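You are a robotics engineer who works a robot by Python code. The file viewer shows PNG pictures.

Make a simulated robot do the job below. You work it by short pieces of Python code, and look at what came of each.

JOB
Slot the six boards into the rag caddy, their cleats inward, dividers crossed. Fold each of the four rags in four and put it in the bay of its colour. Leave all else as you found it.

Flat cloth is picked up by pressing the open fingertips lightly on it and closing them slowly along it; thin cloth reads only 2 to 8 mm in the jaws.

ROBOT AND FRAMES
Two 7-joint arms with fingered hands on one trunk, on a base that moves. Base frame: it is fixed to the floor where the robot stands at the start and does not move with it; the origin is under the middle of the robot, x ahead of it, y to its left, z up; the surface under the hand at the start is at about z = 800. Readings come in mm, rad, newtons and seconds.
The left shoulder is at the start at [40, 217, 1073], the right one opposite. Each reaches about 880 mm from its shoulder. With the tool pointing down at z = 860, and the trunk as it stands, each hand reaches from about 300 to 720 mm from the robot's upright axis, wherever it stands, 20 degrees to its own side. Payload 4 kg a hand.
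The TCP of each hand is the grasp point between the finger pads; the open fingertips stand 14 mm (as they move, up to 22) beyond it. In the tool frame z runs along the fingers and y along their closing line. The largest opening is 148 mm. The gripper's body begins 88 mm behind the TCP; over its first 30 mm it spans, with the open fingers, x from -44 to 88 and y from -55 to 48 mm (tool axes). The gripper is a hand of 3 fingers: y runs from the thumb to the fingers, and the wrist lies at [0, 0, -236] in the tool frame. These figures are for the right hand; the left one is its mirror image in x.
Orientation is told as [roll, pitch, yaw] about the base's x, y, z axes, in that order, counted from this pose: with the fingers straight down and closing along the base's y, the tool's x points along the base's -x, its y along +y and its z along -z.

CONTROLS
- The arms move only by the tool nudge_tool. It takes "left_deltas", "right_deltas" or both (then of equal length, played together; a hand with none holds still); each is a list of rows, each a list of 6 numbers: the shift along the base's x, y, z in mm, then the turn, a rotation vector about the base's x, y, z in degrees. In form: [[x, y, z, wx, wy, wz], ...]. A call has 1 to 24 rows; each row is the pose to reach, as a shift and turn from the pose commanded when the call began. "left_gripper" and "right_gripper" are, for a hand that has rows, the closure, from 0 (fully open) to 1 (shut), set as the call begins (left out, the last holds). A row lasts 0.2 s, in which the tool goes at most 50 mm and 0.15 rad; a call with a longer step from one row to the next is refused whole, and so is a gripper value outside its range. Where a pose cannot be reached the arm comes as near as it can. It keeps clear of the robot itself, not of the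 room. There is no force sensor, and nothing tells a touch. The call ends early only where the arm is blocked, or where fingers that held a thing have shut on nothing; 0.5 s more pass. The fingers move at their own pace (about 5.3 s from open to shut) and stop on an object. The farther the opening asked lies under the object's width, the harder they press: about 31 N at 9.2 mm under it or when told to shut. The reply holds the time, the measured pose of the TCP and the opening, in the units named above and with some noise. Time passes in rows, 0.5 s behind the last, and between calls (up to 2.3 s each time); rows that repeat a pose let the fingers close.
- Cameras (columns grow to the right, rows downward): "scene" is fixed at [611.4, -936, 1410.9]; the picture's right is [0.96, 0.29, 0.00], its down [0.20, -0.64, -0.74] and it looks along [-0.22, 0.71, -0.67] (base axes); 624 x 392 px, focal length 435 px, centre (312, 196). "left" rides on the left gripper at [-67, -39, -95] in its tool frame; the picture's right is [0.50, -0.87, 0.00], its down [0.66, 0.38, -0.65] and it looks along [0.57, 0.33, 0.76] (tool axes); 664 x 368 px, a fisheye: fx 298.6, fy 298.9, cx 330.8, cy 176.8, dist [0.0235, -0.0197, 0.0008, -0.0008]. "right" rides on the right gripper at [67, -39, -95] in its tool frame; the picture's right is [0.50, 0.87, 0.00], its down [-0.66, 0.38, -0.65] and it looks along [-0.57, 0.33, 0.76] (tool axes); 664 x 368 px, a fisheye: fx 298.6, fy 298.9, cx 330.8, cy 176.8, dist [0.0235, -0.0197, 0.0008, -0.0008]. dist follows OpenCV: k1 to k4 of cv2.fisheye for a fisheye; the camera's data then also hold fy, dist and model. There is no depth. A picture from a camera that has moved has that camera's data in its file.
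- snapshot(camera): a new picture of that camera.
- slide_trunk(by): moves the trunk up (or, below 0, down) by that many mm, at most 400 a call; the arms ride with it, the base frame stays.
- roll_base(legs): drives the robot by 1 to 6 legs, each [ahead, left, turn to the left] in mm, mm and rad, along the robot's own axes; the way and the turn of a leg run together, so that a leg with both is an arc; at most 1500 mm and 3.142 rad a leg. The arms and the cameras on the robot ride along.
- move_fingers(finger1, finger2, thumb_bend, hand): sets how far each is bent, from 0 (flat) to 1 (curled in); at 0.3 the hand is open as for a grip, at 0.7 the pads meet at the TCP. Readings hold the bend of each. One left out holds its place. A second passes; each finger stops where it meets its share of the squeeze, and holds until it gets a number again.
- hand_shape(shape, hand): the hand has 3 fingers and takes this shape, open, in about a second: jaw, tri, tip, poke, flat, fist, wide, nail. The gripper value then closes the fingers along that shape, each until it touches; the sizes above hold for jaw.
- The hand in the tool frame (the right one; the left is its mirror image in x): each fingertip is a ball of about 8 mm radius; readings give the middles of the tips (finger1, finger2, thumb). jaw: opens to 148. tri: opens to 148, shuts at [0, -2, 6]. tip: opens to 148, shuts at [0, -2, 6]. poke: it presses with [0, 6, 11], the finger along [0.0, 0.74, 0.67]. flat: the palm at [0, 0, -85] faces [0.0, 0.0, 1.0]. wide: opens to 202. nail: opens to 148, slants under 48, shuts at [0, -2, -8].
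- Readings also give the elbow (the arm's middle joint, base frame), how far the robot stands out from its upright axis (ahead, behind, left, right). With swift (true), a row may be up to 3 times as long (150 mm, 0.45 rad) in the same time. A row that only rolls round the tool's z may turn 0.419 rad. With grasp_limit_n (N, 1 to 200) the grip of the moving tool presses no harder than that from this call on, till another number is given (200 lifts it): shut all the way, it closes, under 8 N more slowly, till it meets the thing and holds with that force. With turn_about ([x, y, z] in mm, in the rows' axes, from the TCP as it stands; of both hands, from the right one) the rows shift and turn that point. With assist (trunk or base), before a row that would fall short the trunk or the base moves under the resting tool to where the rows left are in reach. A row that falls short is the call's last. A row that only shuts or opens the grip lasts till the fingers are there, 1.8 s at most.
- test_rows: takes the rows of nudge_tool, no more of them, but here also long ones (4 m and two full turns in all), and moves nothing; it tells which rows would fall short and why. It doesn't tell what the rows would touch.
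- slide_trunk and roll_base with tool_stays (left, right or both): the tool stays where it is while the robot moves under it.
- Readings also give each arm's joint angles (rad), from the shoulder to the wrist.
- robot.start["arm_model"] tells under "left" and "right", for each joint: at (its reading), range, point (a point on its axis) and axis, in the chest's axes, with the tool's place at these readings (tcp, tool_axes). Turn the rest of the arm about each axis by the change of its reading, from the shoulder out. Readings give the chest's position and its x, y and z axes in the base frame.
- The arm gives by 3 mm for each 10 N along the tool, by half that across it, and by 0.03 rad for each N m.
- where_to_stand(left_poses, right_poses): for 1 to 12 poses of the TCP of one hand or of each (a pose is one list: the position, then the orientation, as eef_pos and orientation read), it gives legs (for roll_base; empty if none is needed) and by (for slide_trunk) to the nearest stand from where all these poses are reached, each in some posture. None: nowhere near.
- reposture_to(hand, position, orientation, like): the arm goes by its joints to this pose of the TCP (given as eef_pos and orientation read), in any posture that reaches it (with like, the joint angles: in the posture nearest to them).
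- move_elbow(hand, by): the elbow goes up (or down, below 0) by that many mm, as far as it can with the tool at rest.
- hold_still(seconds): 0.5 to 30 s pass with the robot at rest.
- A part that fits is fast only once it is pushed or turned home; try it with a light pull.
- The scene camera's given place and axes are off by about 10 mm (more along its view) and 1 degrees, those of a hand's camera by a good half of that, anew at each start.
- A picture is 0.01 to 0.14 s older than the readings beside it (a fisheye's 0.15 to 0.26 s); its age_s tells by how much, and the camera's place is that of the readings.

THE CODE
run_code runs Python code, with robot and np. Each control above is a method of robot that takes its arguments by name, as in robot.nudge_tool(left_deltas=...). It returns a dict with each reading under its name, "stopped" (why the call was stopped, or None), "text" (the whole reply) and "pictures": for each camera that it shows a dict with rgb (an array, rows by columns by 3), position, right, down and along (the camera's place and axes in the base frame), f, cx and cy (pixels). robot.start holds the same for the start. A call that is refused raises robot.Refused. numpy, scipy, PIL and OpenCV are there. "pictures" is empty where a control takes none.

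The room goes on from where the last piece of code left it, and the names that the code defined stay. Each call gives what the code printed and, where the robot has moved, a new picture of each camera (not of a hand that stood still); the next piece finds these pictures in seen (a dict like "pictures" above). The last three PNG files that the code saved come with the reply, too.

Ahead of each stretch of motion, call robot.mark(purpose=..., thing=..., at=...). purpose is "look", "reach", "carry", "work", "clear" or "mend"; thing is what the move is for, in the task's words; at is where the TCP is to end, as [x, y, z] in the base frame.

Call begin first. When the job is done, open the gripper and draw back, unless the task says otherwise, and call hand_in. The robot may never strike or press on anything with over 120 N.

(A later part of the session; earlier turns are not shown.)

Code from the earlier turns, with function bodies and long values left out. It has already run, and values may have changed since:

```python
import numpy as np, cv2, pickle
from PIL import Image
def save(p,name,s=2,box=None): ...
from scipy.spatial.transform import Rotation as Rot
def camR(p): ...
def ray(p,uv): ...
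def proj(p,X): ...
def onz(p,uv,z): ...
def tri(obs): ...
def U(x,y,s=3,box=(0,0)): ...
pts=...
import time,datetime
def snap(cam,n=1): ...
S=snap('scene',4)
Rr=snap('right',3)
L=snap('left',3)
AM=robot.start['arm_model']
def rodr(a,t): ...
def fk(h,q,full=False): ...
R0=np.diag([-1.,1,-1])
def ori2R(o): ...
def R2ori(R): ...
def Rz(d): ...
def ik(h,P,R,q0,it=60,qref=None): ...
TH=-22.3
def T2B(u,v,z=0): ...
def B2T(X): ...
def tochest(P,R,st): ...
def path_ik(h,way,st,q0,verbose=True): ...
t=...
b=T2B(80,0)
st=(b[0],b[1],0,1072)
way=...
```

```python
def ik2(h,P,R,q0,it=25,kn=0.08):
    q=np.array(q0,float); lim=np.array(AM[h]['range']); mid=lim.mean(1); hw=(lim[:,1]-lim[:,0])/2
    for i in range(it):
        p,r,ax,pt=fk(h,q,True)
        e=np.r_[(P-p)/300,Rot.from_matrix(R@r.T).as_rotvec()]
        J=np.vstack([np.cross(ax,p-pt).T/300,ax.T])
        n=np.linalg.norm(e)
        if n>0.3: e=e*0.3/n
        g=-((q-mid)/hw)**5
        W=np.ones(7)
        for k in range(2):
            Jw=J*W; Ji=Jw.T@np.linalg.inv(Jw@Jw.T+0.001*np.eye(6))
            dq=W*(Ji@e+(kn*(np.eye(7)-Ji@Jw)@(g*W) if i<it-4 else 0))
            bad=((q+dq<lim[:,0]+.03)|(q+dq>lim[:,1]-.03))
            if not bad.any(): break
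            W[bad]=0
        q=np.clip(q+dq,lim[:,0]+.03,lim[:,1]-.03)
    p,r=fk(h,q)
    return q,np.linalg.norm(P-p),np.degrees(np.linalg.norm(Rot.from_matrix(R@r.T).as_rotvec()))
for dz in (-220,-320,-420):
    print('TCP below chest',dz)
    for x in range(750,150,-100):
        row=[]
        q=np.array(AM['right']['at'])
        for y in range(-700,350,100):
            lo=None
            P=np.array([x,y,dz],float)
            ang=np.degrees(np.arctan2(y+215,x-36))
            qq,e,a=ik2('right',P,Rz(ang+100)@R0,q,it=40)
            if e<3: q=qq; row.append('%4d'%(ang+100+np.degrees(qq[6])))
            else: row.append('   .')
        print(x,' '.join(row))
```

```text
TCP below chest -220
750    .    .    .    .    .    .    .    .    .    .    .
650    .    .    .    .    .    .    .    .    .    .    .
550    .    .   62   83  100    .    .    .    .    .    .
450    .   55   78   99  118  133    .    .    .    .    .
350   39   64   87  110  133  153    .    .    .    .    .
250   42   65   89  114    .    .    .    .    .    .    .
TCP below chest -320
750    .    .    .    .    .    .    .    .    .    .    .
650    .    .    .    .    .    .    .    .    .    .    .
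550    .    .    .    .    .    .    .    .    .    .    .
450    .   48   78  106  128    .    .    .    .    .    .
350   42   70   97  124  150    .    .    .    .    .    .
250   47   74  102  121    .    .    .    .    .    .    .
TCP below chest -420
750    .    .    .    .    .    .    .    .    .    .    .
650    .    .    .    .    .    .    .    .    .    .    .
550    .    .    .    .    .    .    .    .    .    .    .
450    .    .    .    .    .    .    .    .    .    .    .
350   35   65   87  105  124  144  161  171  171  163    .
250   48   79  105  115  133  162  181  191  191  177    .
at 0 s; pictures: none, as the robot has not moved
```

```python
state={k:v for k,v in robot.start.items() if k not in('pictures','text','arm_model')}
def pose(h,r=None):
    r=r or state
    return np.array(r[h+'_eef_pos'],float),ori2R(r[h+'_orientation'])
def rows_for(h,poses,base=None):
    P,R=base or pose(h)
    return [list(map(float,np.r_[p-P,np.degrees(Rot.from_matrix(r@R.T).as_rotvec())])) for p,r in poses]
def emu(P,yaw,st):
    p,r=tochest(P,Rz(yaw)@R0,st); return p+np.array(state['chest position']),r
def test(h,way,st):
    ps=[];last=0+st[2]
    lp=None
    for nm,P,yaw in way:
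        n=int(abs(yaw-last)//120)+1 if lp is not None else 1
        for s in range(1,n+1):
            ps.append(emu(P if lp is None else lp+(P-lp)*s/n,last+(yaw-last)*s/n,st))
        last=yaw;lp=P
    r=robot.test_rows(**{h+'_deltas':rows_for(h,ps)})
    return r
b=T2B(80,50); st=(b[0],b[1],-15,1072)
way=[('b1',T2B(585,85,850),TH),('Lw',T2B(585,20,850),TH),('b3',T2B(585,158,850),TH),('near',T2B(410,-178,850),TH+90),('b6',T2B(585,262,850),TH+180),('far',T2B(760,-178,850),TH+270)]
r=test('right',way,st); print(r)
```

```text
{'stopped': None, 'text': 'right hand would fall short: row 1, 2, 3, 4, 5, 6 (row 1: joint 1, 2 at its end (1 is at the shoulder); short by 135.0 mm and 0.035 rad; another posture of the arm reaches the last pose; with assist the robot looks for a place from which the rows are in reach)\nright fingertips at the last pose, as now bent (base frame): [[693.0, -248.0, 846.0], [675.0, -389.0, 846.0], [562.0, -303.0, 846.0]]', 'right hand would fall short': 'row 1, 2, 3, 4, 5, 6 (row 1: joint 1, 2 at its end (1 is at the shoulder); short by 135.0 mm and 0.035 rad; another posture of the arm reaches the last pose; with assist the robot looks for a place from which the rows are in reach)', 'right fingertips at the last pose, as now bent (base frame)': [[693.0, -248.0, 846.0], [675.0, -389.0, 846.0], [562.0, -303.0, 846.0]], 'pictures': {}}
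at 0 s; pictures: scene
```

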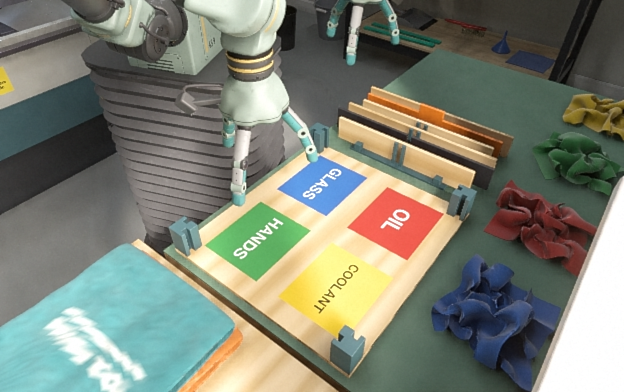

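```python
def unit(a): a=np.array(a,float); return a/np.linalg.norm(a)
def pk1(w,p,q):
    p=p-w*(w@p); q=q-w*(w@q); return np.arctan2(w@np.cross(p,q),p@q)
def dec3(w1,w2,w3,R):
    # R = e(w1)e(w2)e(w3)
    p=w3; q=R@w3; c=w1@w2
    al=(c*(w2@p)-w1@q)/(c*c-1); be=(c*(w1@q)-w2@p)/(c*c-1); cr=np.cross(w1,w2)
    g2=(1-al*al-be*be-2*al*be*c)/(cr@cr)
    if g2<0: return []
    out=[]
    for sg in(1,-1):
        z=al*w1+be*w2+sg*np.sqrt(g2)*cr
        t2=pk1(w2,p,z); t1=pk1(w1,z,q)
        R3=(rodr(w1,t1)@rodr(w2,t2)).T@R
        t3=pk1(w3,w2,R3@w2); out.append((t1,t2,t3))
    return out
def wrap(a): return (a+np.pi)%(2*np.pi)-np.pi
ARM={}
for h in('left','right'):
    m=AM[h]; ax=np.array([unit(a) for a in m['axis']]); pt=np.array(m['point']); at=np.array(m['at']); lim=np.array(m['range'])
    q4=np.linspace(lim[3,0],lim[3,1],200)
    W=np.array([rodr(ax[3],t-at[3])@(pt[5]-pt[3])+pt[3]-pt[1] for t in q4]); D=np.linalg.norm(W,axis=1)
    i0=D.argmax()
    ARM[h]=dict(ax=ax,pt=pt,at=at,lim=lim,q4=q4[i0:][::-1],D=D[i0:][::-1],Rt=np.array(m['tool_axes']).T,off=np.array(m['tool_axes'])@(np.array(m['tcp'])-pt[5]))
    print(h,D.max(),q4[i0],D[-1])
def sols(h,P,R,psis=np.radians(np.arange(-180,180,10))):
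    A=ARM[h]; ax,pt,at,lim=A['ax'],A['pt'],A['at'],A['lim']
    w=P-R@A['off']-pt[1]; d=np.linalg.norm(w)
    if d>A['D'][-1] or d<A['D'][0]: return []
    q4=np.interp(d,A['D'],A['q4']); R4=rodr(ax[3],q4-at[3]); w0=unit(R4@(pt[5]-pt[3])+pt[3]-pt[1]); w=w/d
    e0=pt[3]-pt[1]; e0=unit(e0-w0*(e0@w0)); F0=np.array([w0,e0,np.cross(w0,e0)]).T
    up=unit(np.array([0,0,1.])-w*w[2]); sd=np.cross(w,up)*(1 if h=='right' else -1)
    out=[]; mid=lim.mean(1)
    for ps in psis:
        e=up*np.cos(ps)+sd*np.sin(ps); Rs=np.array([w,e,np.cross(w,e)]).T@F0.T
        Rw=(Rs@R4).T@R@A['Rt'].T
        ws=dec3(ax[4],ax[5],ax[6],Rw)
        if not ws: continue
        for s in dec3(ax[0],ax[1],ax[2],Rs):
            for t in ws:
                q=at+np.r_[s,q4-at[3],t]; q=mid+wrap(q-mid)
                mg=np.minimum(q-lim[:,0],lim[:,1]-q)
                if mg[:6].min()>0: out.append((round(np.degrees(ps)),q,mg[:6].min()))
    return out
for P in [(375,-448,-68),(500,-200,-220),(500,0,-220),(450,150,-220),(600,-400,-220),(350,-300,-220)]:
    print(P)
    for ps,q,mg in sols('right',np.array(P,float),R0,np.radians(np.arange(-180,180,15))): print('  ',ps,np.round(q,2).tolist(),round(mg,2))
```

```text
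left 645.9006922778004 0.18435884422110552 269.0682210530625
right 645.7954216347337 0.18435884422110552 269.07690302574713
(375, -448, -68)
   -105 [1.67, -0.13, 1.14, 1.83, -0.75, -2.59, -2.29] 0.27
   -105 [1.67, -0.13, 1.14, 1.83, 0.28, 2.59, -1.26] 0.27
   -90 [1.85, -0.19, 1.35, 1.83, -1.15, -2.18, -2.52] 0.21
   -90 [1.85, -0.19, 1.35, 1.83, 0.47, 2.18, -0.9] 0.21
   -75 [2.03, -0.21, 1.58, 1.83, -1.44, -1.87, -2.6] 0.2
   -75 [2.03, -0.21, 1.58, 1.83, 0.52, 1.87, -0.64] 0.2
   -60 [2.21, -0.18, 1.81, 1.83, -1.7, -1.6, -2.6] 0.22
   -60 [2.21, -0.18, 1.81, 1.83, 0.5, 1.6, -0.41] 0.22
   -45 [2.38, -0.12, 2.02, 1.83, -1.96, -1.37, -2.53] 0.28
   -45 [2.38, -0.12, 2.02, 1.83, 0.41, 1.37, -0.17] 0.28
   -30 [2.54, -0.03, 2.22, 1.83, -2.24, -1.19, -2.39] 0.34
   -30 [2.54, -0.03, 2.22, 1.83, 0.25, 1.19, 0.1] 0.34
   -15 [2.67, 0.09, 2.41, 1.83, -2.55, -1.07, -2.18] 0.16
   -15 [2.67, 0.09, 2.41, 1.83, 0.02, 1.07, 0.39] 0.16
   45 [-0.18, 2.39, -0.07, 1.83, 2.73, -1.37, -1.04] 0.13
   45 [-0.18, 2.39, -0.07, 1.83, -1.18, 1.37, 1.32] 0.17
   60 [-0.19, 2.21, 0.13, 1.83, 2.65, -1.6, -0.8] 0.22
   60 [-0.19, 2.21, 0.13, 1.83, -1.45, 1.6, 1.39] 0.35
   75 [-0.27, 2.04, 0.4, 1.83, 2.62, -1.87, -0.57] 0.24
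   75 [-0.27, 2.04, 0.4, 1.83, -1.7, 1.87, 1.39] 0.53
   90 [2.6, 1.25, -2.3, 1.83, 2.68, -2.18, -0.3] 0.19
   90 [2.6, 1.25, -2.3, 1.83, -1.99, 2.18, 1.31] 0.26
   90 [-0.55, 1.89, 0.84, 1.83, 2.68, -2.18, -0.3] 0.19
   90 [-0.55, 1.89, 0.84, 1.83, -1.99, 2.18, 1.31] 0.61
   105 [1.99, 1.31, -1.53, 1.83, -2.39, 2.59, 1.08] 0.27
   105 [-1.15, 1.83, 1.61, 1.83, -2.39, 2.59, 1.08] 0.0
(500, -200, -220)
   45 [2.15, 0.46, -2.48, 1.74, 2.38, -1.11, -0.4] 0.09
   45 [2.15, 0.46, -2.48, 1.74, -1.36, 1.11, 2.14] 0.09
   60 [2.01, 0.59, -2.21, 1.74, 2.28, -1.36, -0.22] 0.36
   60 [2.01, 0.59, -2.21, 1.74, -1.63, 1.36, 2.16] 0.36
   60 [-1.14, 2.56, 0.93, 1.74, 2.28, -1.36, -0.22] 0.01
   60 [-1.14, 2.56, 0.93, 1.74, -1.63, 1.36, 2.16] 0.01
   75 [1.82, 0.67, -1.9, 1.74, 2.23, -1.63, -0.06] 0.64
   75 [1.82, 0.67, -1.9, 1.74, -1.89, 1.63, 2.11] 0.66
   90 [1.6, 0.7, -1.57, 1.74, 2.22, -1.93, 0.1] 0.64
   90 [1.6, 0.7, -1.57, 1.74, -2.17, 1.93, 1.99] 0.69
   105 [1.37, 0.67, -1.23, 1.74, 2.28, -2.28, 0.29] 0.58
   105 [1.37, 0.67, -1.23, 1.74, -2.51, 2.28, 1.78] 0.35
   120 [1.19, 0.58, -0.92, 1.74, 2.49, -2.74, 0.61] 0.12
(500, 0, -220)
   30 [2.14, -0.06, -2.47, 1.52, 2.7, -1.01, -0.34] 0.1
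   30 [2.14, -0.06, -2.47, 1.52, -0.99, 1.01, 2.26] 0.1
   45 [2.03, 0.05, -2.26, 1.52, 2.49, -1.2, -0.12] 0.31
   45 [2.03, 0.05, -2.26, 1.52, -1.31, 1.2, 2.37] 0.31
   60 [1.9, 0.14, -2.03, 1.52, 2.35, -1.42, 0.06] 0.51
   60 [1.9, 0.14, -2.03, 1.52, -1.6, 1.42, 2.4] 0.53
   75 [1.75, 0.19, -1.8, 1.52, 2.26, -1.66, 0.22] 0.59
   75 [1.75, 0.19, -1.8, 1.52, -1.88, 1.66, 2.36] 0.59
   90 [1.59, 0.21, -1.56, 1.52, 2.22, -1.94, 0.37] 0.61
   90 [1.59, 0.21, -1.56, 1.52, -2.18, 1.94, 2.25] 0.61
   105 [1.43, 0.19, -1.32, 1.52, 2.23, -2.24, 0.53] 0.59
   105 [1.43, 0.19, -1.32, 1.52, -2.52, 2.24, 2.06] 0.34
   120 [1.28, 0.13, -1.08, 1.52, 2.32, -2.63, 0.76] 0.24
(450, 150, -220)
   30 [2.1, -0.37, -2.33, 1.29, 2.8, -1.14, -0.12] 0.04
   30 [2.1, -0.37, -2.33, 1.29, -0.96, 1.14, 2.41] 0.04
   45 [1.99, -0.28, -2.14, 1.29, 2.58, -1.29, 0.08] 0.12
   45 [1.99, -0.28, -2.14, 1.29, -1.28, 1.29, 2.5] 0.12
   60 [1.86, -0.22, -1.95, 1.29, 2.42, -1.48, 0.24] 0.18
   60 [1.86, -0.22, -1.95, 1.29, -1.58, 1.48, 2.53] 0.18
   75 [1.73, -0.18, -1.75, 1.29, 2.3, -1.7, 0.39] 0.22
   75 [1.73, -0.18, -1.75, 1.29, -1.87, 1.7, 2.5] 0.22
   90 [1.59, -0.17, -1.55, 1.29, 2.22, -1.94, 0.52] 0.23
   90 [1.59, -0.17, -1.55, 1.29, -2.18, 1.94, 2.41] 0.23
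   105 [1.45, -0.19, -1.35, 1.29, 2.17, -2.2, 0.66] 0.21
   105 [1.45, -0.19, -1.35, 1.29, -2.53, 2.2, 2.24] 0.21
   120 [1.32, -0.23, -1.16, 1.29, 2.18, -2.51, 0.82] 0.17
(600, -400, -220)
   -135 [1.29, 0.0, 0.83, 1.0, 0.21, -2.63, -1.23] 0.23
   -135 [1.29, 0.0, 0.83, 1.0, 1.17, 2.63, -0.27] 0.23
   -120 [1.38, -0.06, 1.07, 1.0, -0.24, -2.38, -1.51] 0.34
   -120 [1.38, -0.06, 1.07, 1.0, 1.12, 2.38, -0.15] 0.34
   -105 [1.48, -0.1, 1.32, 1.0, -0.62, -2.15, -1.7] 0.3
   -105 [1.48, -0.1, 1.32, 1.0, 1.03, 2.15, -0.05] 0.3
   -90 [1.59, -0.11, 1.57, 1.0, -0.95, -1.94, -1.83] 0.29
   -90 [1.59, -0.11, 1.57, 1.0, 0.93, 1.94, 0.05] 0.29
   -75 [1.7, -0.1, 1.81, 1.0, -1.27, -1.75, -1.91] 0.3
   -75 [1.7, -0.1, 1.81, 1.0, 0.8, 1.75, 0.16] 0.3
   -60 [1.8, -0.06, 2.06, 1.0, -1.57, -1.57, -1.93] 0.34
   -60 [1.8, -0.06, 2.06, 1.0, 0.64, 1.57, 0.28] 0.34
   -45 [1.89, 0.0, 2.3, 1.0, -1.87, -1.42, -1.91] 0.26
   -45 [1.89, 0.0, 2.3, 1.0, 0.46, 1.42, 0.42] 0.26
   -30 [1.96, 0.08, 2.54, 1.0, -2.18, -1.3, -1.83] 0.03
   -30 [1.96, 0.08, 2.54, 1.0, 0.23, 1.3, 0.58] 0.03
   45 [1.96, 0.6, -2.53, 1.0, 2.69, -1.42, -1.06] 0.04
   45 [1.96, 0.6, -2.53, 1.0, -1.27, 1.42, 1.27] 0.04
   60 [1.87, 0.68, -2.23, 1.0, 2.5, -1.57, -0.92] 0.33
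   60 [1.87, 0.68, -2.23, 1.0, -1.57, 1.57, 1.3] 0.33
   75 [1.74, 0.73, -1.91, 1.0, 2.34, -1.75, -0.8] 0.52
   75 [1.74, 0.73, -1.91, 1.0, -1.87, 1.75, 1.27] 0.65
   90 [1.6, 0.75, -1.58, 1.0, 2.21, -1.94, -0.69] 0.65
   90 [1.6, 0.75, -1.58, 1.0, -2.19, 1.94, 1.2] 0.67
   105 [1.45, 0.73, -1.24, 1.0, 2.11, -2.15, -0.58] 0.71
   105 [1.45, 0.73, -1.24, 1.0, -2.53, 2.15, 1.07] 0.34
   120 [1.32, 0.68, -0.92, 1.0, 2.03, -2.38, -0.48] 0.48
   135 [1.23, 0.6, -0.63, 1.0, 1.97, -2.63, -0.37] 0.23
(350, -300, -220)
   -45 [2.25, -0.39, 2.39, 2.31, -1.55, -0.95, -2.88] 0.01
   -45 [2.25, -0.39, 2.39, 2.31, 1.09, 0.95, -0.24] 0.01
   45 [-0.64, 2.38, 0.3, 2.31, 2.05, -0.95, -0.29] 0.19
   45 [-0.64, 2.38, 0.3, 2.31, -1.59, 0.95, 2.35] 0.19
   60 [-0.77, 2.19, 0.56, 2.31, 2.06, -1.25, -0.14] 0.21
   60 [-0.77, 2.19, 0.56, 2.31, -1.77, 1.25, 2.31] 0.21
   75 [2.1, 1.1, -2.18, 2.31, 2.13, -1.57, 0.01] 0.21
   75 [2.1, 1.1, -2.18, 2.31, -1.95, 1.57, 2.22] 0.21
   75 [-1.04, 2.04, 0.96, 2.31, 2.13, -1.57, 0.01] 0.11
   75 [-1.04, 2.04, 0.96, 2.31, -1.95, 1.57, 2.22] 0.11
   90 [1.63, 1.17, -1.6, 2.31, 2.24, -1.92, 0.19] 0.21
   90 [1.63, 1.17, -1.6, 2.31, -2.15, 1.92, 2.08] 0.21
   105 [1.15, 1.11, -1.0, 2.31, 2.43, -2.32, 0.43] 0.21
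   105 [1.15, 1.11, -1.0, 2.31, -2.43, 2.32, 1.85] 0.21
at 0 s; pictures: none, as the robot has not moved
```

```python
def famA(h,P,R,psis=(60,75,90,105),wr=1):
    best=None
    for ps,q,mg in sols(h,P,R,np.radians(psis)):
        if q[0]>0.5 and q[2]<0 and q[5]*wr>0 and q[1]<1.45:
            if best is None or mg>best[2]: best=(ps,q,mg)
    return best
way=[('b1',585,85,0),('b6',585,262,180),('b6b',585,230,0),('Lw',585,20,0),('near',410,-178,90),('far',760,-178,-90),('Rw',585,-375,180),('c',585,-178,90),('c2',585,-178,0)]
res=[]
for u0 in (85,):
  for v0 in range(-240,-40,30):
    for hd in range(-35,0,5):
      for cz in (1072,1150,1230):
        b=T2B(u0,v0); st=(b[0],b[1],TH+hd,cz); ms=[]
        for nm,u,v,y in way:
            mm=9
            for z in (850,935):
                s=famA('left',*tochest(T2B(u,v,z),Rz(TH+y)@R0,st))
                mm=min(mm,-1 if s is None else min(s[2],3.0-abs(s[1][6]),s[1][3]-0.35))
            ms.append(mm)
            if mm<0: break
        res.append((min(ms),u0,v0,hd,cz,np.round(ms,2).tolist()))
res.sort(key=lambda r:-r[0])
for r in res[:12]: print(r)
print('machine floor line',B2T(onz(S,[U(0,640),U(350,455)],0)))
print('wood bench corner',B2T(onz(S,[U(413,718),U(1010,1176)],800)), B2T(onz(S,[U(380,730),U(0,980),U(705,970)],830)))
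print('green edge',B2T(onz(S,[U(492,750),U(1313,148),U(1872,305)],800)),B2T(onz(L,[U(112,450),U(1270,229),U(1930,250)],800)))
print('back edge',B2T(onz(Rr,[U(320,655),U(500,790),U(700,900),U(1190,1088),U(1580,930)],800)))
```

```text
(np.float64(0.06801423645387672), 85, -150, -15, 1230, [0.53, 0.61, 0.6, 0.53, 0.22, 0.07, 0.26, 0.63, 0.63])
(np.float64(0.01391495156770084), 85, -150, -15, 1150, [0.52, 0.36, 0.59, 0.52, 0.2, 0.01, 0.3, 0.67, 0.67])
(np.float64(-0.005997751832892639), 85, -240, -10, 1230, [0.6, 0.64, 0.63, 0.59, 0.09, -0.01])
(np.float64(-0.007725450298343262), 85, -240, -10, 1150, [0.59, 0.64, 0.63, 0.58, 0.07, -0.01])
(np.float64(-0.01857598239924485), 85, -210, -10, 1230, [0.59, 0.63, 0.62, 0.59, 0.15, -0.02])
(np.float64(-0.03099379525152257), 85, -60, -20, 1150, [0.45, 0.38, 0.49, 0.51, 0.4, -0.03])
(np.float64(-0.03380614417723571), 85, -120, -15, 1150, [0.51, 0.6, 0.59, 0.53, 0.28, -0.03])
(np.float64(-0.06515729581601803), 85, -210, -10, 1072, [0.62, 0.4, 0.47, 0.59, 0.13, -0.07])
(np.float64(-0.07385810396833214), 85, -210, -10, 1150, [0.59, 0.63, 0.62, 0.59, 0.13, -0.07])
(np.float64(-0.08328235351660673), 85, -210, -5, 1150, [0.6, 0.63, 0.62, 0.62, 0.19, -0.08])
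(np.float64(-0.08383012125440992), 85, -240, -5, 1072, [0.69, 0.64, 0.67, 0.67, 0.13, -0.08])
(np.float64(-0.08812544586560289), 85, -180, -10, 1072, [0.6, 0.47, 0.55, 0.58, 0.19, -0.09])
machine floor line [[-1100.6  -439.4    -0. ]
 [-1107.2   170.      0. ]]
wood bench corner [[ 318.8 -416.4  800. ]
 [ 780.1 -408.   800. ]] [[ 341.4 -445.   830. ]
 [ 339.7 -659.4  830. ]
 [ 607.2 -433.7  830. ]]
green edge [[ 378.9 -401.2  800. ]
 [ 361.8  706.7  800. ]
 [ 915.1  722.4  800. ]] [[ 378.8  716.8  800. ]
 [ 372.8   36.8  800. ]
 [ 371.3 -389.5  800. ]]
back edge [[1033.2 -313.3  800. ]
 [1049.4 -156.5  800. ]
 [1047.1   25.8  800. ]
 [1030.5  810.7  800. ]
 [ 482.7  693.3  800. ]]
at 0 s; pictures: none, as the robot has not moved
```

```python
def crop(p,box,s):
    im=p['rgb'][box[1]:box[3],box[0]:box[2]]
    return cv2.resize(im,None,fx=s,fy=s,interpolation=cv2.INTER_CUBIC)
def sheet(ims,name,cols=2):
    H=max(i.shape[0] for i in ims);W=max(i.shape[1] for i in ims); rows=(len(ims)+cols-1)//cols
    o=np.zeros((H*rows,W*cols,3),np.uint8)
    for k,i in enumerate(ims): o[(k//cols)*H:(k//cols)*H+i.shape[0],(k%cols)*W:(k%cols)*W+i.shape[1]]=i
    Image.fromarray(o).save(name)
sheet([crop(S,(160,210,215,265),14),crop(S,(320,322,375,377),14),crop(S,(435,175,490,230),14),crop(L,(415,27,480,92),12)],'a.png')
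Lw=[(U(1676,291,6,(160,0))),U(1724,291,6,(160,0)),U(1787,288,6,(160,0)),U(1882,288,6,(160,0)),U(1870,484,6,(160,0)),U(1670,494,6,(160,0)),U(1724,347,6,(160,0)),U(1785,344,6,(160,0)),U(1820,383,6,(160,0)),U(1817,442,6,(160,0))]
print(B2T(onz(L,Lw,860)))
print(B2T(onz(L,[U(1586,204,6,(160,0)),U(1762,198,6,(160,0)),U(1780,182,6,(160,0))],808)))
```

```text
[[425.5  38.3 860. ]
 [425.2  30.4 860. ]
 [425.5  19.9 860. ]
 [425.4   3.5 860. ]
 [391.2   2.7 860. ]
 [391.1  38.2 860. ]
 [415.9  30.1 860. ]
 [416.2  19.8 860. ]
 [409.4  13.3 860. ]
 [399.1  13.  860. ]]
[[426.2  38.  808. ]
 [426.5   4.3 808. ]
 [429.6   0.9 808. ]]
at 0 s; pictures: a.png
```

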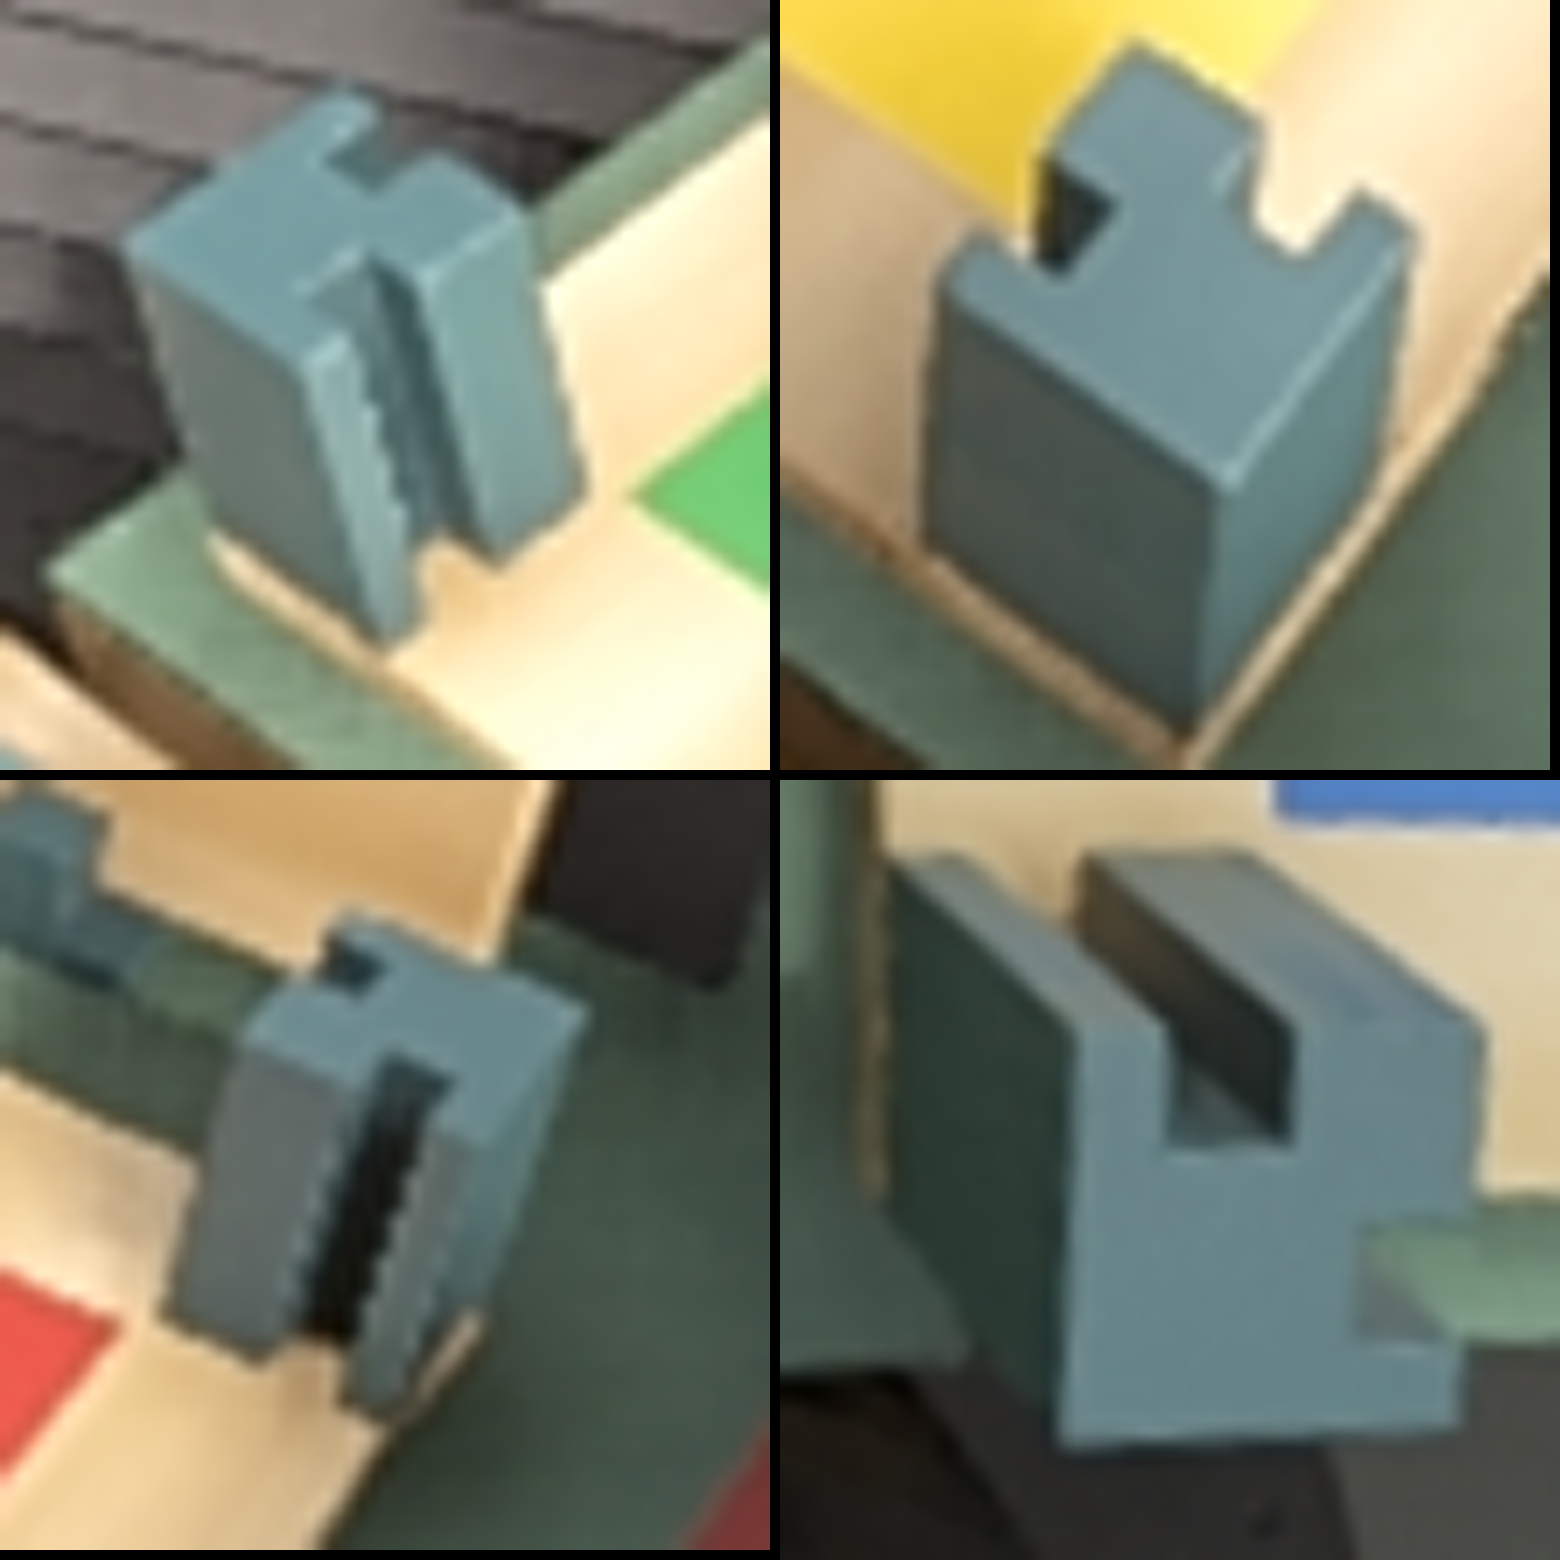

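```python
from scipy.ndimage import map_coordinates
def rv(v): return Rot.from_rotvec(np.radians(v)).as_matrix()
# ---- parameters: name -> [value, prior mean, prior sigma]
PR={}
def par(n,v,s): PR[n]=[float(v),float(v),float(s)]
def V(): return {k:v[0] for k,v in PR.items()}
c=T2B(582,-176)
for n,v,s in [('cx',c[0],30),('cy',c[1],30),('cyaw',TH,3),('z0',808,3),('Hu',190,10),('Hv',214,10),('pw',35,2),('so',8,1),('sw',10.4,1),('sd',9.5,1),('ph',52,4),('lcu',89,5),('lcv',101,5),('lu',64,5),('lv',75,5),('pm',0,2),('pt',8,2),('T',8,1),('H',52,4),('Ls',328,10),('Ll',376,10),('Ds',346,10),('Dl',394,10),('DH',52,4),('cg',10.4,1),('cw',6,2),('cd',8,2),('ct',0,3),('hw',32,5),('hh',22,5),('nw',10.4,2),('nd',26,3)]: par(n,v,s)
BL={1:'Ls',2:'Dl',3:'Ll',4:'Ls',5:'Ds',6:'Ll'}
for i,v in zip(range(1,7),(92,128,163,197,232,267)):
    c=T2B(583,v)
    # board frame: x along, y = cleat side, z up, origin bottom centre
    for n,val,s in [('x',c[0],20),('y',c[1],20),('z',806,4),('yaw',TH+(0 if i==6 else 180),2),('roll',0,2),('pit',0,0.05)]: par('b%d'%i+n,val,s)
for cam,(sp,sa) in dict(left=(5,.6),right=(5,.6),scene=(12,1.2)).items():
    for a in 'xyz': par(cam+'t'+a,0,sp); par(cam+'r'+a,0,sa)
def cadF(v): return np.array([v['cx'],v['cy'],v['z0']]),Rz(v['cyaw'])
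def brdF(v,i):
    b='b%d'%i
    return np.array([v[b+'x'],v[b+'y'],v[b+'z']]),Rot.from_euler('xyz',[v[b+'roll'],v[b+'pit'],v[b+'yaw']],degrees=True).as_matrix()
def prism(poly,z0,z1):
    E=[];n=len(poly)
    for k in range(n):
        a,b=poly[k],poly[(k+1)%n]
        E+= [((*a,z1),(*b,z1)),((*a,z0),(*b,z0)),((*a,z0),(*a,z1))]
    return E
def caddy_geom(v):
    E=[];B=[]
    Hu,Hv,pw,so,sw,sd,ph=[v[k] for k in('Hu','Hv','pw','so','sw','sd','ph')]
    for su in(1,-1):
        for sv in(1,-1):
            q=[(su*v['lcu']+a*v['lu'],sv*v['lcv']+b*v['lv'],0.2) for a,b in((1,1),(1,-1),(-1,-1),(-1,1))]
            E+=[(q[k],q[(k+1)%4]) for k in range(4)]
            pl=[(0,0),(pw,0),(pw,so),(pw-sd,so),(pw-sd,so+sw),(pw,so+sw),(pw,pw),(so+sw,pw),(so+sw,pw-sd),(so,pw-sd),(so,pw),(0,pw)]
            E+=prism([(su*(Hu-a),sv*(Hv-b)) for a,b in pl],0,ph)
            for a0,a1,b0,b1 in[(0,pw-sd,0,pw-sd),(0,pw,0,so),(0,so,0,pw),(so+sw,pw,so+sw,pw)]:
                B.append((sorted((su*(Hu-a0),su*(Hu-a1))),sorted((sv*(Hv-b0),sv*(Hv-b1))),(0,ph)))
    a,b=Hu+v['pm'],Hv+v['pm']
    B.append(((-a,a),(-b,b),(-v['pt'],0)))
    return np.array(E,float),np.array(B,float)
def board_geom(v,i):
    L=v[BL[i]]/2;T=v['T']/2;H=v['DH'] if i in(2,5) else v['H']; n=v['nw']/2; nd=v['nd']
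    if i==2:
        pl=[(-L,0),(L,0),(L,H),(n,H),(n,H-nd),(-n,H-nd),(-n,H),(-L,H)]; B=[((-L,-n),(-T,T),(0,H)),((n,L),(-T,T),(0,H)),((-L,L),(-T,T),(0,H-nd))]
    elif i==5:
        w=v['hw'];h=H+v['hh']
        pl=[(-L,0),(-n,0),(-n,nd),(n,nd),(n,0),(L,0),(L,H),(w,H),(w,h),(-w,h),(-w,H),(-L,H)]; B=[((-L,-n),(-T,T),(0,H)),((n,L),(-T,T),(0,H)),((-w,w),(-T,T),(nd,h))]
    else:
        pl=[(-L,0),(L,0),(L,H),(-L,H)]; B=[((-L,L),(-T,T),(0,H))]
    E=np.array(prism(pl,-T,T),float)[:,:,[0,2,1]]
    if i not in(2,5):
        g=v['cg']/2;w=v['cw'];d=v['cd'];h=H-v['ct']
        for s in(1,-1):
            E=np.vstack([E,np.array(prism([(s*g,T),(s*(g+w),T),(s*(g+w),T+d),(s*g,T+d)],0,h),float)])
            B.append((sorted((s*g,s*(g+w))),(T,T+d),(0,h)))
    return E,np.array(B,float)
MOUNT={'left':(np.array([-67,-39,-95.]),None),'right':(np.array([67,-39,-95.]),None)}
VIEWS={}
def addview(name,p,cam,objs,held=None,r=None,mask=None,sp=0.7,sa=0.15):
    VIEWS[name]=dict(p=p,cam=cam,objs=objs,mask=mask,img=cv2.GaussianBlur(p['rgb'].astype(np.float32),(0,0),0.6),r=dict(r or state))
    if cam!='scene':
        for a in 'xyz': par(name+'t'+a,0,sp); par(name+'r'+a,0,sa)
def camv(v,p,cam,name=None):
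    R=camR(p); u,s,w=np.linalg.svd(R); R=u@w
    t=np.array([v[cam+'t'+a] for a in'xyz']); r=np.array([v[cam+'r'+a] for a in'xyz'])
    if name and name+'tx' in v:
        t=t+np.array([v[name+'t'+a] for a in'xyz']); r=r+np.array([v[name+'r'+a] for a in'xyz'])
    q=dict(p); q['position']=p['position']+t@R; R2=rv(r).T@R
    q['right'],q['down'],q['along']=R2
    return q
def vcam(v,name): w=VIEWS[name]; return camv(v,w['p'],w['cam'],name)
def objF(v,o):
    # o = 'c' or (board index, param prefix)
    if o=='c': return cadF(v)
    b=o[1]
    return np.array([v[b+'x'],v[b+'y'],v[b+'z']]),Rot.from_euler('xyz',[v[b+'roll'],v[b+'pit'],v[b+'yaw']],degrees=True).as_matrix()
def objG(v,o): return caddy_geom(v) if o=='c' else board_geom(v,o[0])
def occluded(v,objs,C,X):
    occ=np.zeros(len(X),bool)
    for o in objs:
        P,R=objF(v,o); B=objG(v,o)[1]; c=(C-P)@R; d=(X-C)@R; n=np.linalg.norm(d,axis=1)
        d=np.where(abs(d)<1e-9,1e-9,d)
        for b in B:
            t0=(b[:,0]+0.05-c)/d; t1=(b[:,1]-0.05-c)/d
            tn=np.minimum(t0,t1).max(1); tf=np.maximum(t0,t1).min(1)
            occ|=(tn<tf)&(tn<1-0.3/n)&(tf>0)
    return occ
def samples(v,name,step=4):
    w=VIEWS[name]; p=vcam(v,name); out=[]; Hh,Ww=w['img'].shape[:2]
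    for o in w['objs']:
        P,R=objF(v,o); E=objG(v,o)[0]@R.T+P
        ks=[];ts=[]
        for k,(a,b) in enumerate(E):
            uv=proj(p,[a,(a+b)/2,b]); l=np.linalg.norm(np.diff(uv,axis=0),axis=1).sum()
            if l<5: continue
            n=int(min(60,max(1,(l-4)//step))); t=(2.5+(l-5)*(np.arange(n)+.5)/n)/l
            ks+=[k]*n; ts+=list(t)
        if not ks: continue
        ks=np.array(ks);ts=np.array(ts); X=E[ks,0]+(E[ks,1]-E[ks,0])*ts[:,None]
        uv=proj(p,X); D=E[ks,1]-E[ks,0]; D/=np.linalg.norm(D,axis=1,keepdims=True)
        tg=proj(p,X+D*0.5)-uv; tg/=np.linalg.norm(tg,axis=1,keepdims=True)+1e-12
        ok=(uv[:,0]>3)&(uv[:,0]<Ww-4)&(uv[:,1]>3)&(uv[:,1]<Hh-4)&((X-p['position'])@p['along']>0)
        ok&=~occluded(v,w['objs'],p['position'],X)
        if w['mask'] is not None:
            ii=np.clip(np.round(uv).astype(int),0,[Ww-1,Hh-1]); ok&=~w['mask'][ii[:,1],ii[:,0]]
        out.append((o,ks[ok],ts[ok],uv[ok],tg[ok]))
    return out
def measure(v,name,rng=3,thr=3.0):
    w=VIEWS[name]; img=w['img']; obs=[]; ss=samples(v,name)
    alluv=np.vstack([s[3] for s in ss]); alltg=np.vstack([s[4] for s in ss])
    for o,ks,ts,uv,tg in ss:
        if len(ks)==0: continue
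        nr=np.stack([-tg[:,1],tg[:,0]],1); s=np.arange(-rng-1.5,rng+1.51,0.25); a=np.array([-1.5,-.5,.5,1.5])
        G=uv[:,None,None]+nr[:,None,None]*s[None,:,None,None]+tg[:,None,None]*a[None,None,:,None]
        I=np.stack([map_coordinates(img[...,c],[G[...,1],G[...,0]],order=1,mode='nearest') for c in range(3)],-1)
        m=I.mean(2); g=np.linalg.norm(m[:,4:]-m[:,:-4],axis=-1); sg=s[2:-2]
        gt=np.linalg.norm(I[:,2:-2,3]-I[:,2:-2,0],axis=-1)/3
        pk=np.zeros_like(g,bool); pk[:,1:-1]=(g[:,1:-1]>=g[:,2:])&(g[:,1:-1]>g[:,:-2]); pk&=(abs(sg)<=rng)[None]&(g>thr)&(gt<0.3*g)
        sc=np.where(pk,np.sqrt(g)*np.exp(-(sg/rng)**2*1.0)[None],0); j=sc.argmax(1); ok=sc.max(1)>0; ii=np.arange(len(j))
        jj=np.clip(j,2,g.shape[1]-3); y0,y1,y2=g[ii,jj-2],g[ii,jj],g[ii,jj+2]
        d=sg[jj]+np.clip(0.5*(y0-y2)/np.minimum(y0-2*y1+y2,-1e-6),-1,1)*0.5
        wt=np.clip(y1/25,0.15,1)
        # distrust samples with a close parallel neighbour edge
        df=alluv[None]-uv[:,None]; dn=abs((df*nr[:,None]).sum(-1)); dt=abs((df*tg[:,None]).sum(-1)); pa=abs(tg@alltg.T)>0.9
        near=((dn>0.25)&(dn<2.2)&(dt<3.5)&pa).any(1); wt=np.where(near,wt*0.15,wt)
        obs.append((o,ks[ok],ts[ok],(uv+nr*d[:,None])[ok],nr[ok],wt[ok]))
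    return obs
def resid_view(v,name,obs,cache):
    p=vcam(v,name); r=[]
    for o,ks,ts,uv,nr,wt in obs:
        if len(ks)==0: continue
        if o not in cache:
            P,R=objF(v,o); cache[o]=objG(v,o)[0]@R.T+P
        E=cache[o]; X=E[ks,0]+(E[ks,1]-E[ks,0])*ts[:,None]
        r.append(((proj(p,X)-uv)*nr).sum(1))
    return np.concatenate(r)
def fit(names,free,rngs=(3,2,1.5),pts=None,extra=None,sig=0.6,quiet=False):
    free=[f for f in free if f in PR]
    for rng in rngs:
        v=V(); OB={n:measure(v,n,rng) for n in names} if rng else {}
        W={n:np.concatenate([o[5] for o in OB[n]]) for n in OB}
        own={n:[i for i,f in enumerate(free) if not any(f[:-2]==m for m in VIEWS if m!=n)] for n in OB}
        def oth(v):
            r=[np.array([(v[f]-PR[f][1])/PR[f][2] for f in free])]
            for n,o,Xl,uv in (pts or []):
                P,R=objF(v,o); r.append((proj(vcam(v,n),R@np.array(Xl(v),float)+P)[0]-uv)/0.7)
            if extra: r.append(np.array(extra(v),float))
            return np.concatenate(r)
        for it in range(4 if rng else 8):
            ch={}; r0={n:resid_view(v,n,OB[n],ch) for n in OB}; o0=oth(v)
            J={n:np.zeros((len(r0[n]),len(free))) for n in OB}; Jo=np.zeros((len(o0),len(free)))
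            for i,f in enumerate(free):
                v2=dict(v); v2[f]+=0.01; ch={}
                for n in OB:
                    if i in own[n]: J[n][:,i]=(resid_view(v2,n,OB[n],ch)-r0[n])/0.01
                Jo[:,i]=(oth(v2)-o0)/0.01
            A=Jo.T@Jo; b=Jo.T@o0
            for n in OB:
                w=W[n]/(1+(r0[n]/(0.25*rng))**2)/sig**2
                A+=J[n].T@(J[n]*w[:,None]); b+=J[n].T@(r0[n]*w)
            dx=-np.linalg.solve(A,b)
            for f,d in zip(free,dx): v[f]+=d
        for f in free: PR[f][0]=v[f]
    sd=dict(zip(free,np.sqrt(np.diag(np.linalg.inv(A)))))
    if not quiet: print({n:(len(r0[n]),round(float(np.median(abs(r0[n]))),2)) for n in OB})
    return sd
def show(sd,keys=None): print(', '.join('%s %.2f(%.2f)'%(k,PR[k][0],sd.get(k,0)) for k in (keys or sd)))
def overlay(name,s=3,box=None,v=None):
    v=v or V(); w=VIEWS[name]; Hh,Ww=w['img'].shape[:2]; box=box or (0,0,Ww,Hh); im=crop(w['p'],box,s).copy()
    for o,ks,ts,uv,tg in samples(v,name,step=2):
        for q,t in zip(uv,tg):
            c=(q-box[:2]+0.5)*s-0.5; a=c-t*s*0.5;b=c+t*s*0.5
            cv2.line(im,tuple(np.round(a*8).astype(int).tolist()),tuple(np.round(b*8).astype(int).tolist()),(255,0,255) if o=='c' else (255,0,0),1,cv2.LINE_AA,3)
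    return im
def polymask(shape,polys,s=3):
    m=np.zeros(shape[:2],np.uint8)
    for p in polys: cv2.fillPoly(m,[np.round(np.array(p)/s).astype(np.int32)],1)
    return cv2.dilate(m,np.ones((5,5),np.uint8))>0
RACK=[(i,'b%d'%i) for i in range(1,7)]
addview('S0',S,'scene',['c']+RACK,mask=polymask(S['rgb'].shape,[[(660,250),(860,250),(960,470),(930,490),(850,380),(760,390),(740,620),(690,620)]]))
addview('R0',Rr,'right',['c']+RACK,mask=polymask(Rr['rgb'].shape,[[(330,125),(445,150),(440,250),(370,330),(310,600),(445,1104),(80,1104),(80,480),(220,220)],[(935,785),(1035,785),(1050,1104),(915,1104)],[(1540,140),(1680,140),(1905,500),(1900,1104),(1535,1104),(1670,620),(1615,350),(1540,230)]]))
addview('L0',L,'left',['c']+RACK)
def lab(su,sv,a,b): return lambda v:(su*v['lcu']+a*v['lu'],sv*v['lcv']+b*v['lv'],0)
LB={'blue_a':lab(-1,1,-1,-1),'blue_b':lab(-1,1,1,-1),'blue_c':lab(-1,1,1,1),'blue_d':lab(-1,1,-1,1),'green_a':lab(-1,-1,-1,1),'green_b':lab(-1,-1,1,1),'green_c':lab(-1,-1,1,-1),'red_a':lab(1,1,-1,-1),'red_b':lab(1,1,-1,1),'red_c':lab(1,1,1,1),'red_d':lab(1,1,1,-1),'yel_a':lab(1,-1,-1,1),'yel_b':lab(1,-1,1,1),'yel_c':lab(1,-1,-1,-1)}
def vn(p): return {(392,):'S0'}.get((p['rgb'].shape[0],)) or ('R0' if p['position'][1]<-300 else 'L0')
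PT=[(vn(p),'c',LB[k],uv) for k in LB for p,uv in pts[k]]
def bc(i,sx,sy,top=1): return lambda v:(sx*v[BL[i]]/2,sy*v['T']/2,top*(v['DH'] if i in(2,5) else v['H']))
for i in range(1,7):
    sg=-1 if i==6 else 1
    for p,uv in pts['b%d_near'%i]: PT.append((vn(p),(i,'b%d'%i),bc(i,sg,sg),uv))
for p,uv in pts['b1_far']: PT.append((vn(p),(1,'b1'),bc(1,-1,1),uv))
for i,xy in zip(range(2,7),[(1553,762),(1574,692),(1547,590),(1620,545),(1708,503)]):
    sg=-1 if i==6 else 1; PT.append(('S0',(i,'b%d'%i),bc(i,-sg,sg),U(*xy,8,(300,75))))
def pc(su,sv,a,z): return lambda v:(su*(v['Hu']-a*v['pw']),sv*(v['Hv']-a*v['pw']),z*v['ph'])
PT+=[('S0','c',pc(-1,-1,0,1),U(128,242,14,(160,210))),('S0','c',pc(1,-1,0,1),U(1228-780,492,14,(320,322))),('S0','c',pc(1,1,0,1),U(585,1012-780,14,(435,175))),('L0','c',pc(-1,1,0,1),U(1670,494,6,(160,0))),('L0','c',pc(-1,1,1,1),U(1882,288,6,(160,0))),('L0','c',pc(-1,1,1,0),U(1762,198,6,(160,0)))]
ALL=list(PR)
t=time.time(); sd=fit([],ALL,rngs=(0,),pts=PT); print(time.time()-t)
sd=fit(['S0','R0','L0'],ALL,rngs=(2,1.5,1.2)); print(time.time()-t); show(sd)
Image.fromarray(overlay('S0',5,(150,70,530,392))).save('a.png');Image.fromarray(overlay('R0',4,(130,0,570,368))).save('b.png');Image.fromarray(overlay('L0',4,(160,0,664,130))).save('c.png')
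```

```text
{}
5.83299994468689
{'S0': (800, 0.18), 'R0': (965, 0.15), 'L0': (376, 0.07)}
11.833215951919556
cx 475.98(3.23), cy -384.34(3.21), cyaw -22.14(0.32), z0 808.11(1.43), Hu 193.40(1.24), Hv 213.58(1.37), pw 34.91(0.28), so 7.80(0.27), sw 10.42(0.31), sd 9.94(0.37), ph 55.27(0.44), lcu 90.20(0.58), lcv 100.21(0.65), lu 65.67(0.43), lv 75.69(0.49), pm 0.00(2.00), pt 8.00(2.00), T 7.93(0.11), H 54.76(0.46), Ls 334.03(2.25), Ll 373.66(2.64), Ds 348.35(3.49), Dl 390.18(2.67), DH 54.23(1.34), cg 10.96(0.69), cw 7.41(0.62), cd 8.07(1.19), ct -0.00(3.00), hw 30.46(1.60), hh 22.45(1.08), nw 10.47(1.96), nd 26.00(3.00), b1x 577.71(3.43), b1y -135.26(3.42), b1z 806.53(1.42), b1yaw 157.86(0.34), b1roll -0.49(0.35), b1pit 0.01(0.05), b2x 590.20(3.56), b2y -103.66(3.72), b2z 806.45(1.77), b2yaw 157.97(0.36), b2roll 0.26(1.65), b2pit -0.00(0.05), b3x 603.08(3.61), b3y -71.41(3.63), b3z 806.39(1.47), b3yaw 157.80(0.37), b3roll -0.11(0.28), b3pit 0.00(0.05), b4x 616.92(3.71), b4y -39.81(3.78), b4z 806.57(1.52), b4yaw 157.82(0.41), b4roll -0.00(0.29), b4pit 0.00(0.05), b5x 629.29(3.93), b5y -7.31(3.96), b5z 806.92(1.78), b5yaw 157.81(0.37), b5roll -0.18(0.54), b5pit 0.00(0.05), b6x 642.71(3.91), b6y 24.70(4.11), b6z 806.47(1.61), b6yaw -22.18(0.38), b6roll 0.46(0.31), b6pit -0.00(0.05), lefttx 1.68(3.50), leftrx -0.13(0.31), leftty 1.72(3.15), leftry -0.10(0.28), lefttz -3.36(2.89), leftrz -0.57(0.28), righttx 2.82(3.45), rightrx -0.44(0.15), rightty -4.50(2.65), rightry -0.05(0.25), righttz 9.79(3.09), rightrz -0.56(0.27), scenetx -14.67(4.92), scenerx -0.04(0.07), scenety -0.79(2.60), scenery 1.01(0.24), scenetz -9.25(6.09), scenerz 0.49(0.22), R0tx 0.06(0.70), R0rx -0.03(0.15), R0ty -0.09(0.70), R0ry -0.00(0.15), R0tz 0.19(0.70), R0rz -0.04(0.15), L0tx 0.03(0.70), L0rx -0.01(0.15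), L0ty 0.03(0.70), L0ry -0.01(0.15), L0tz -0.07(0.70), L0rz -0.04(0.15)
at 0 s; pictures: a.png, b.png
```

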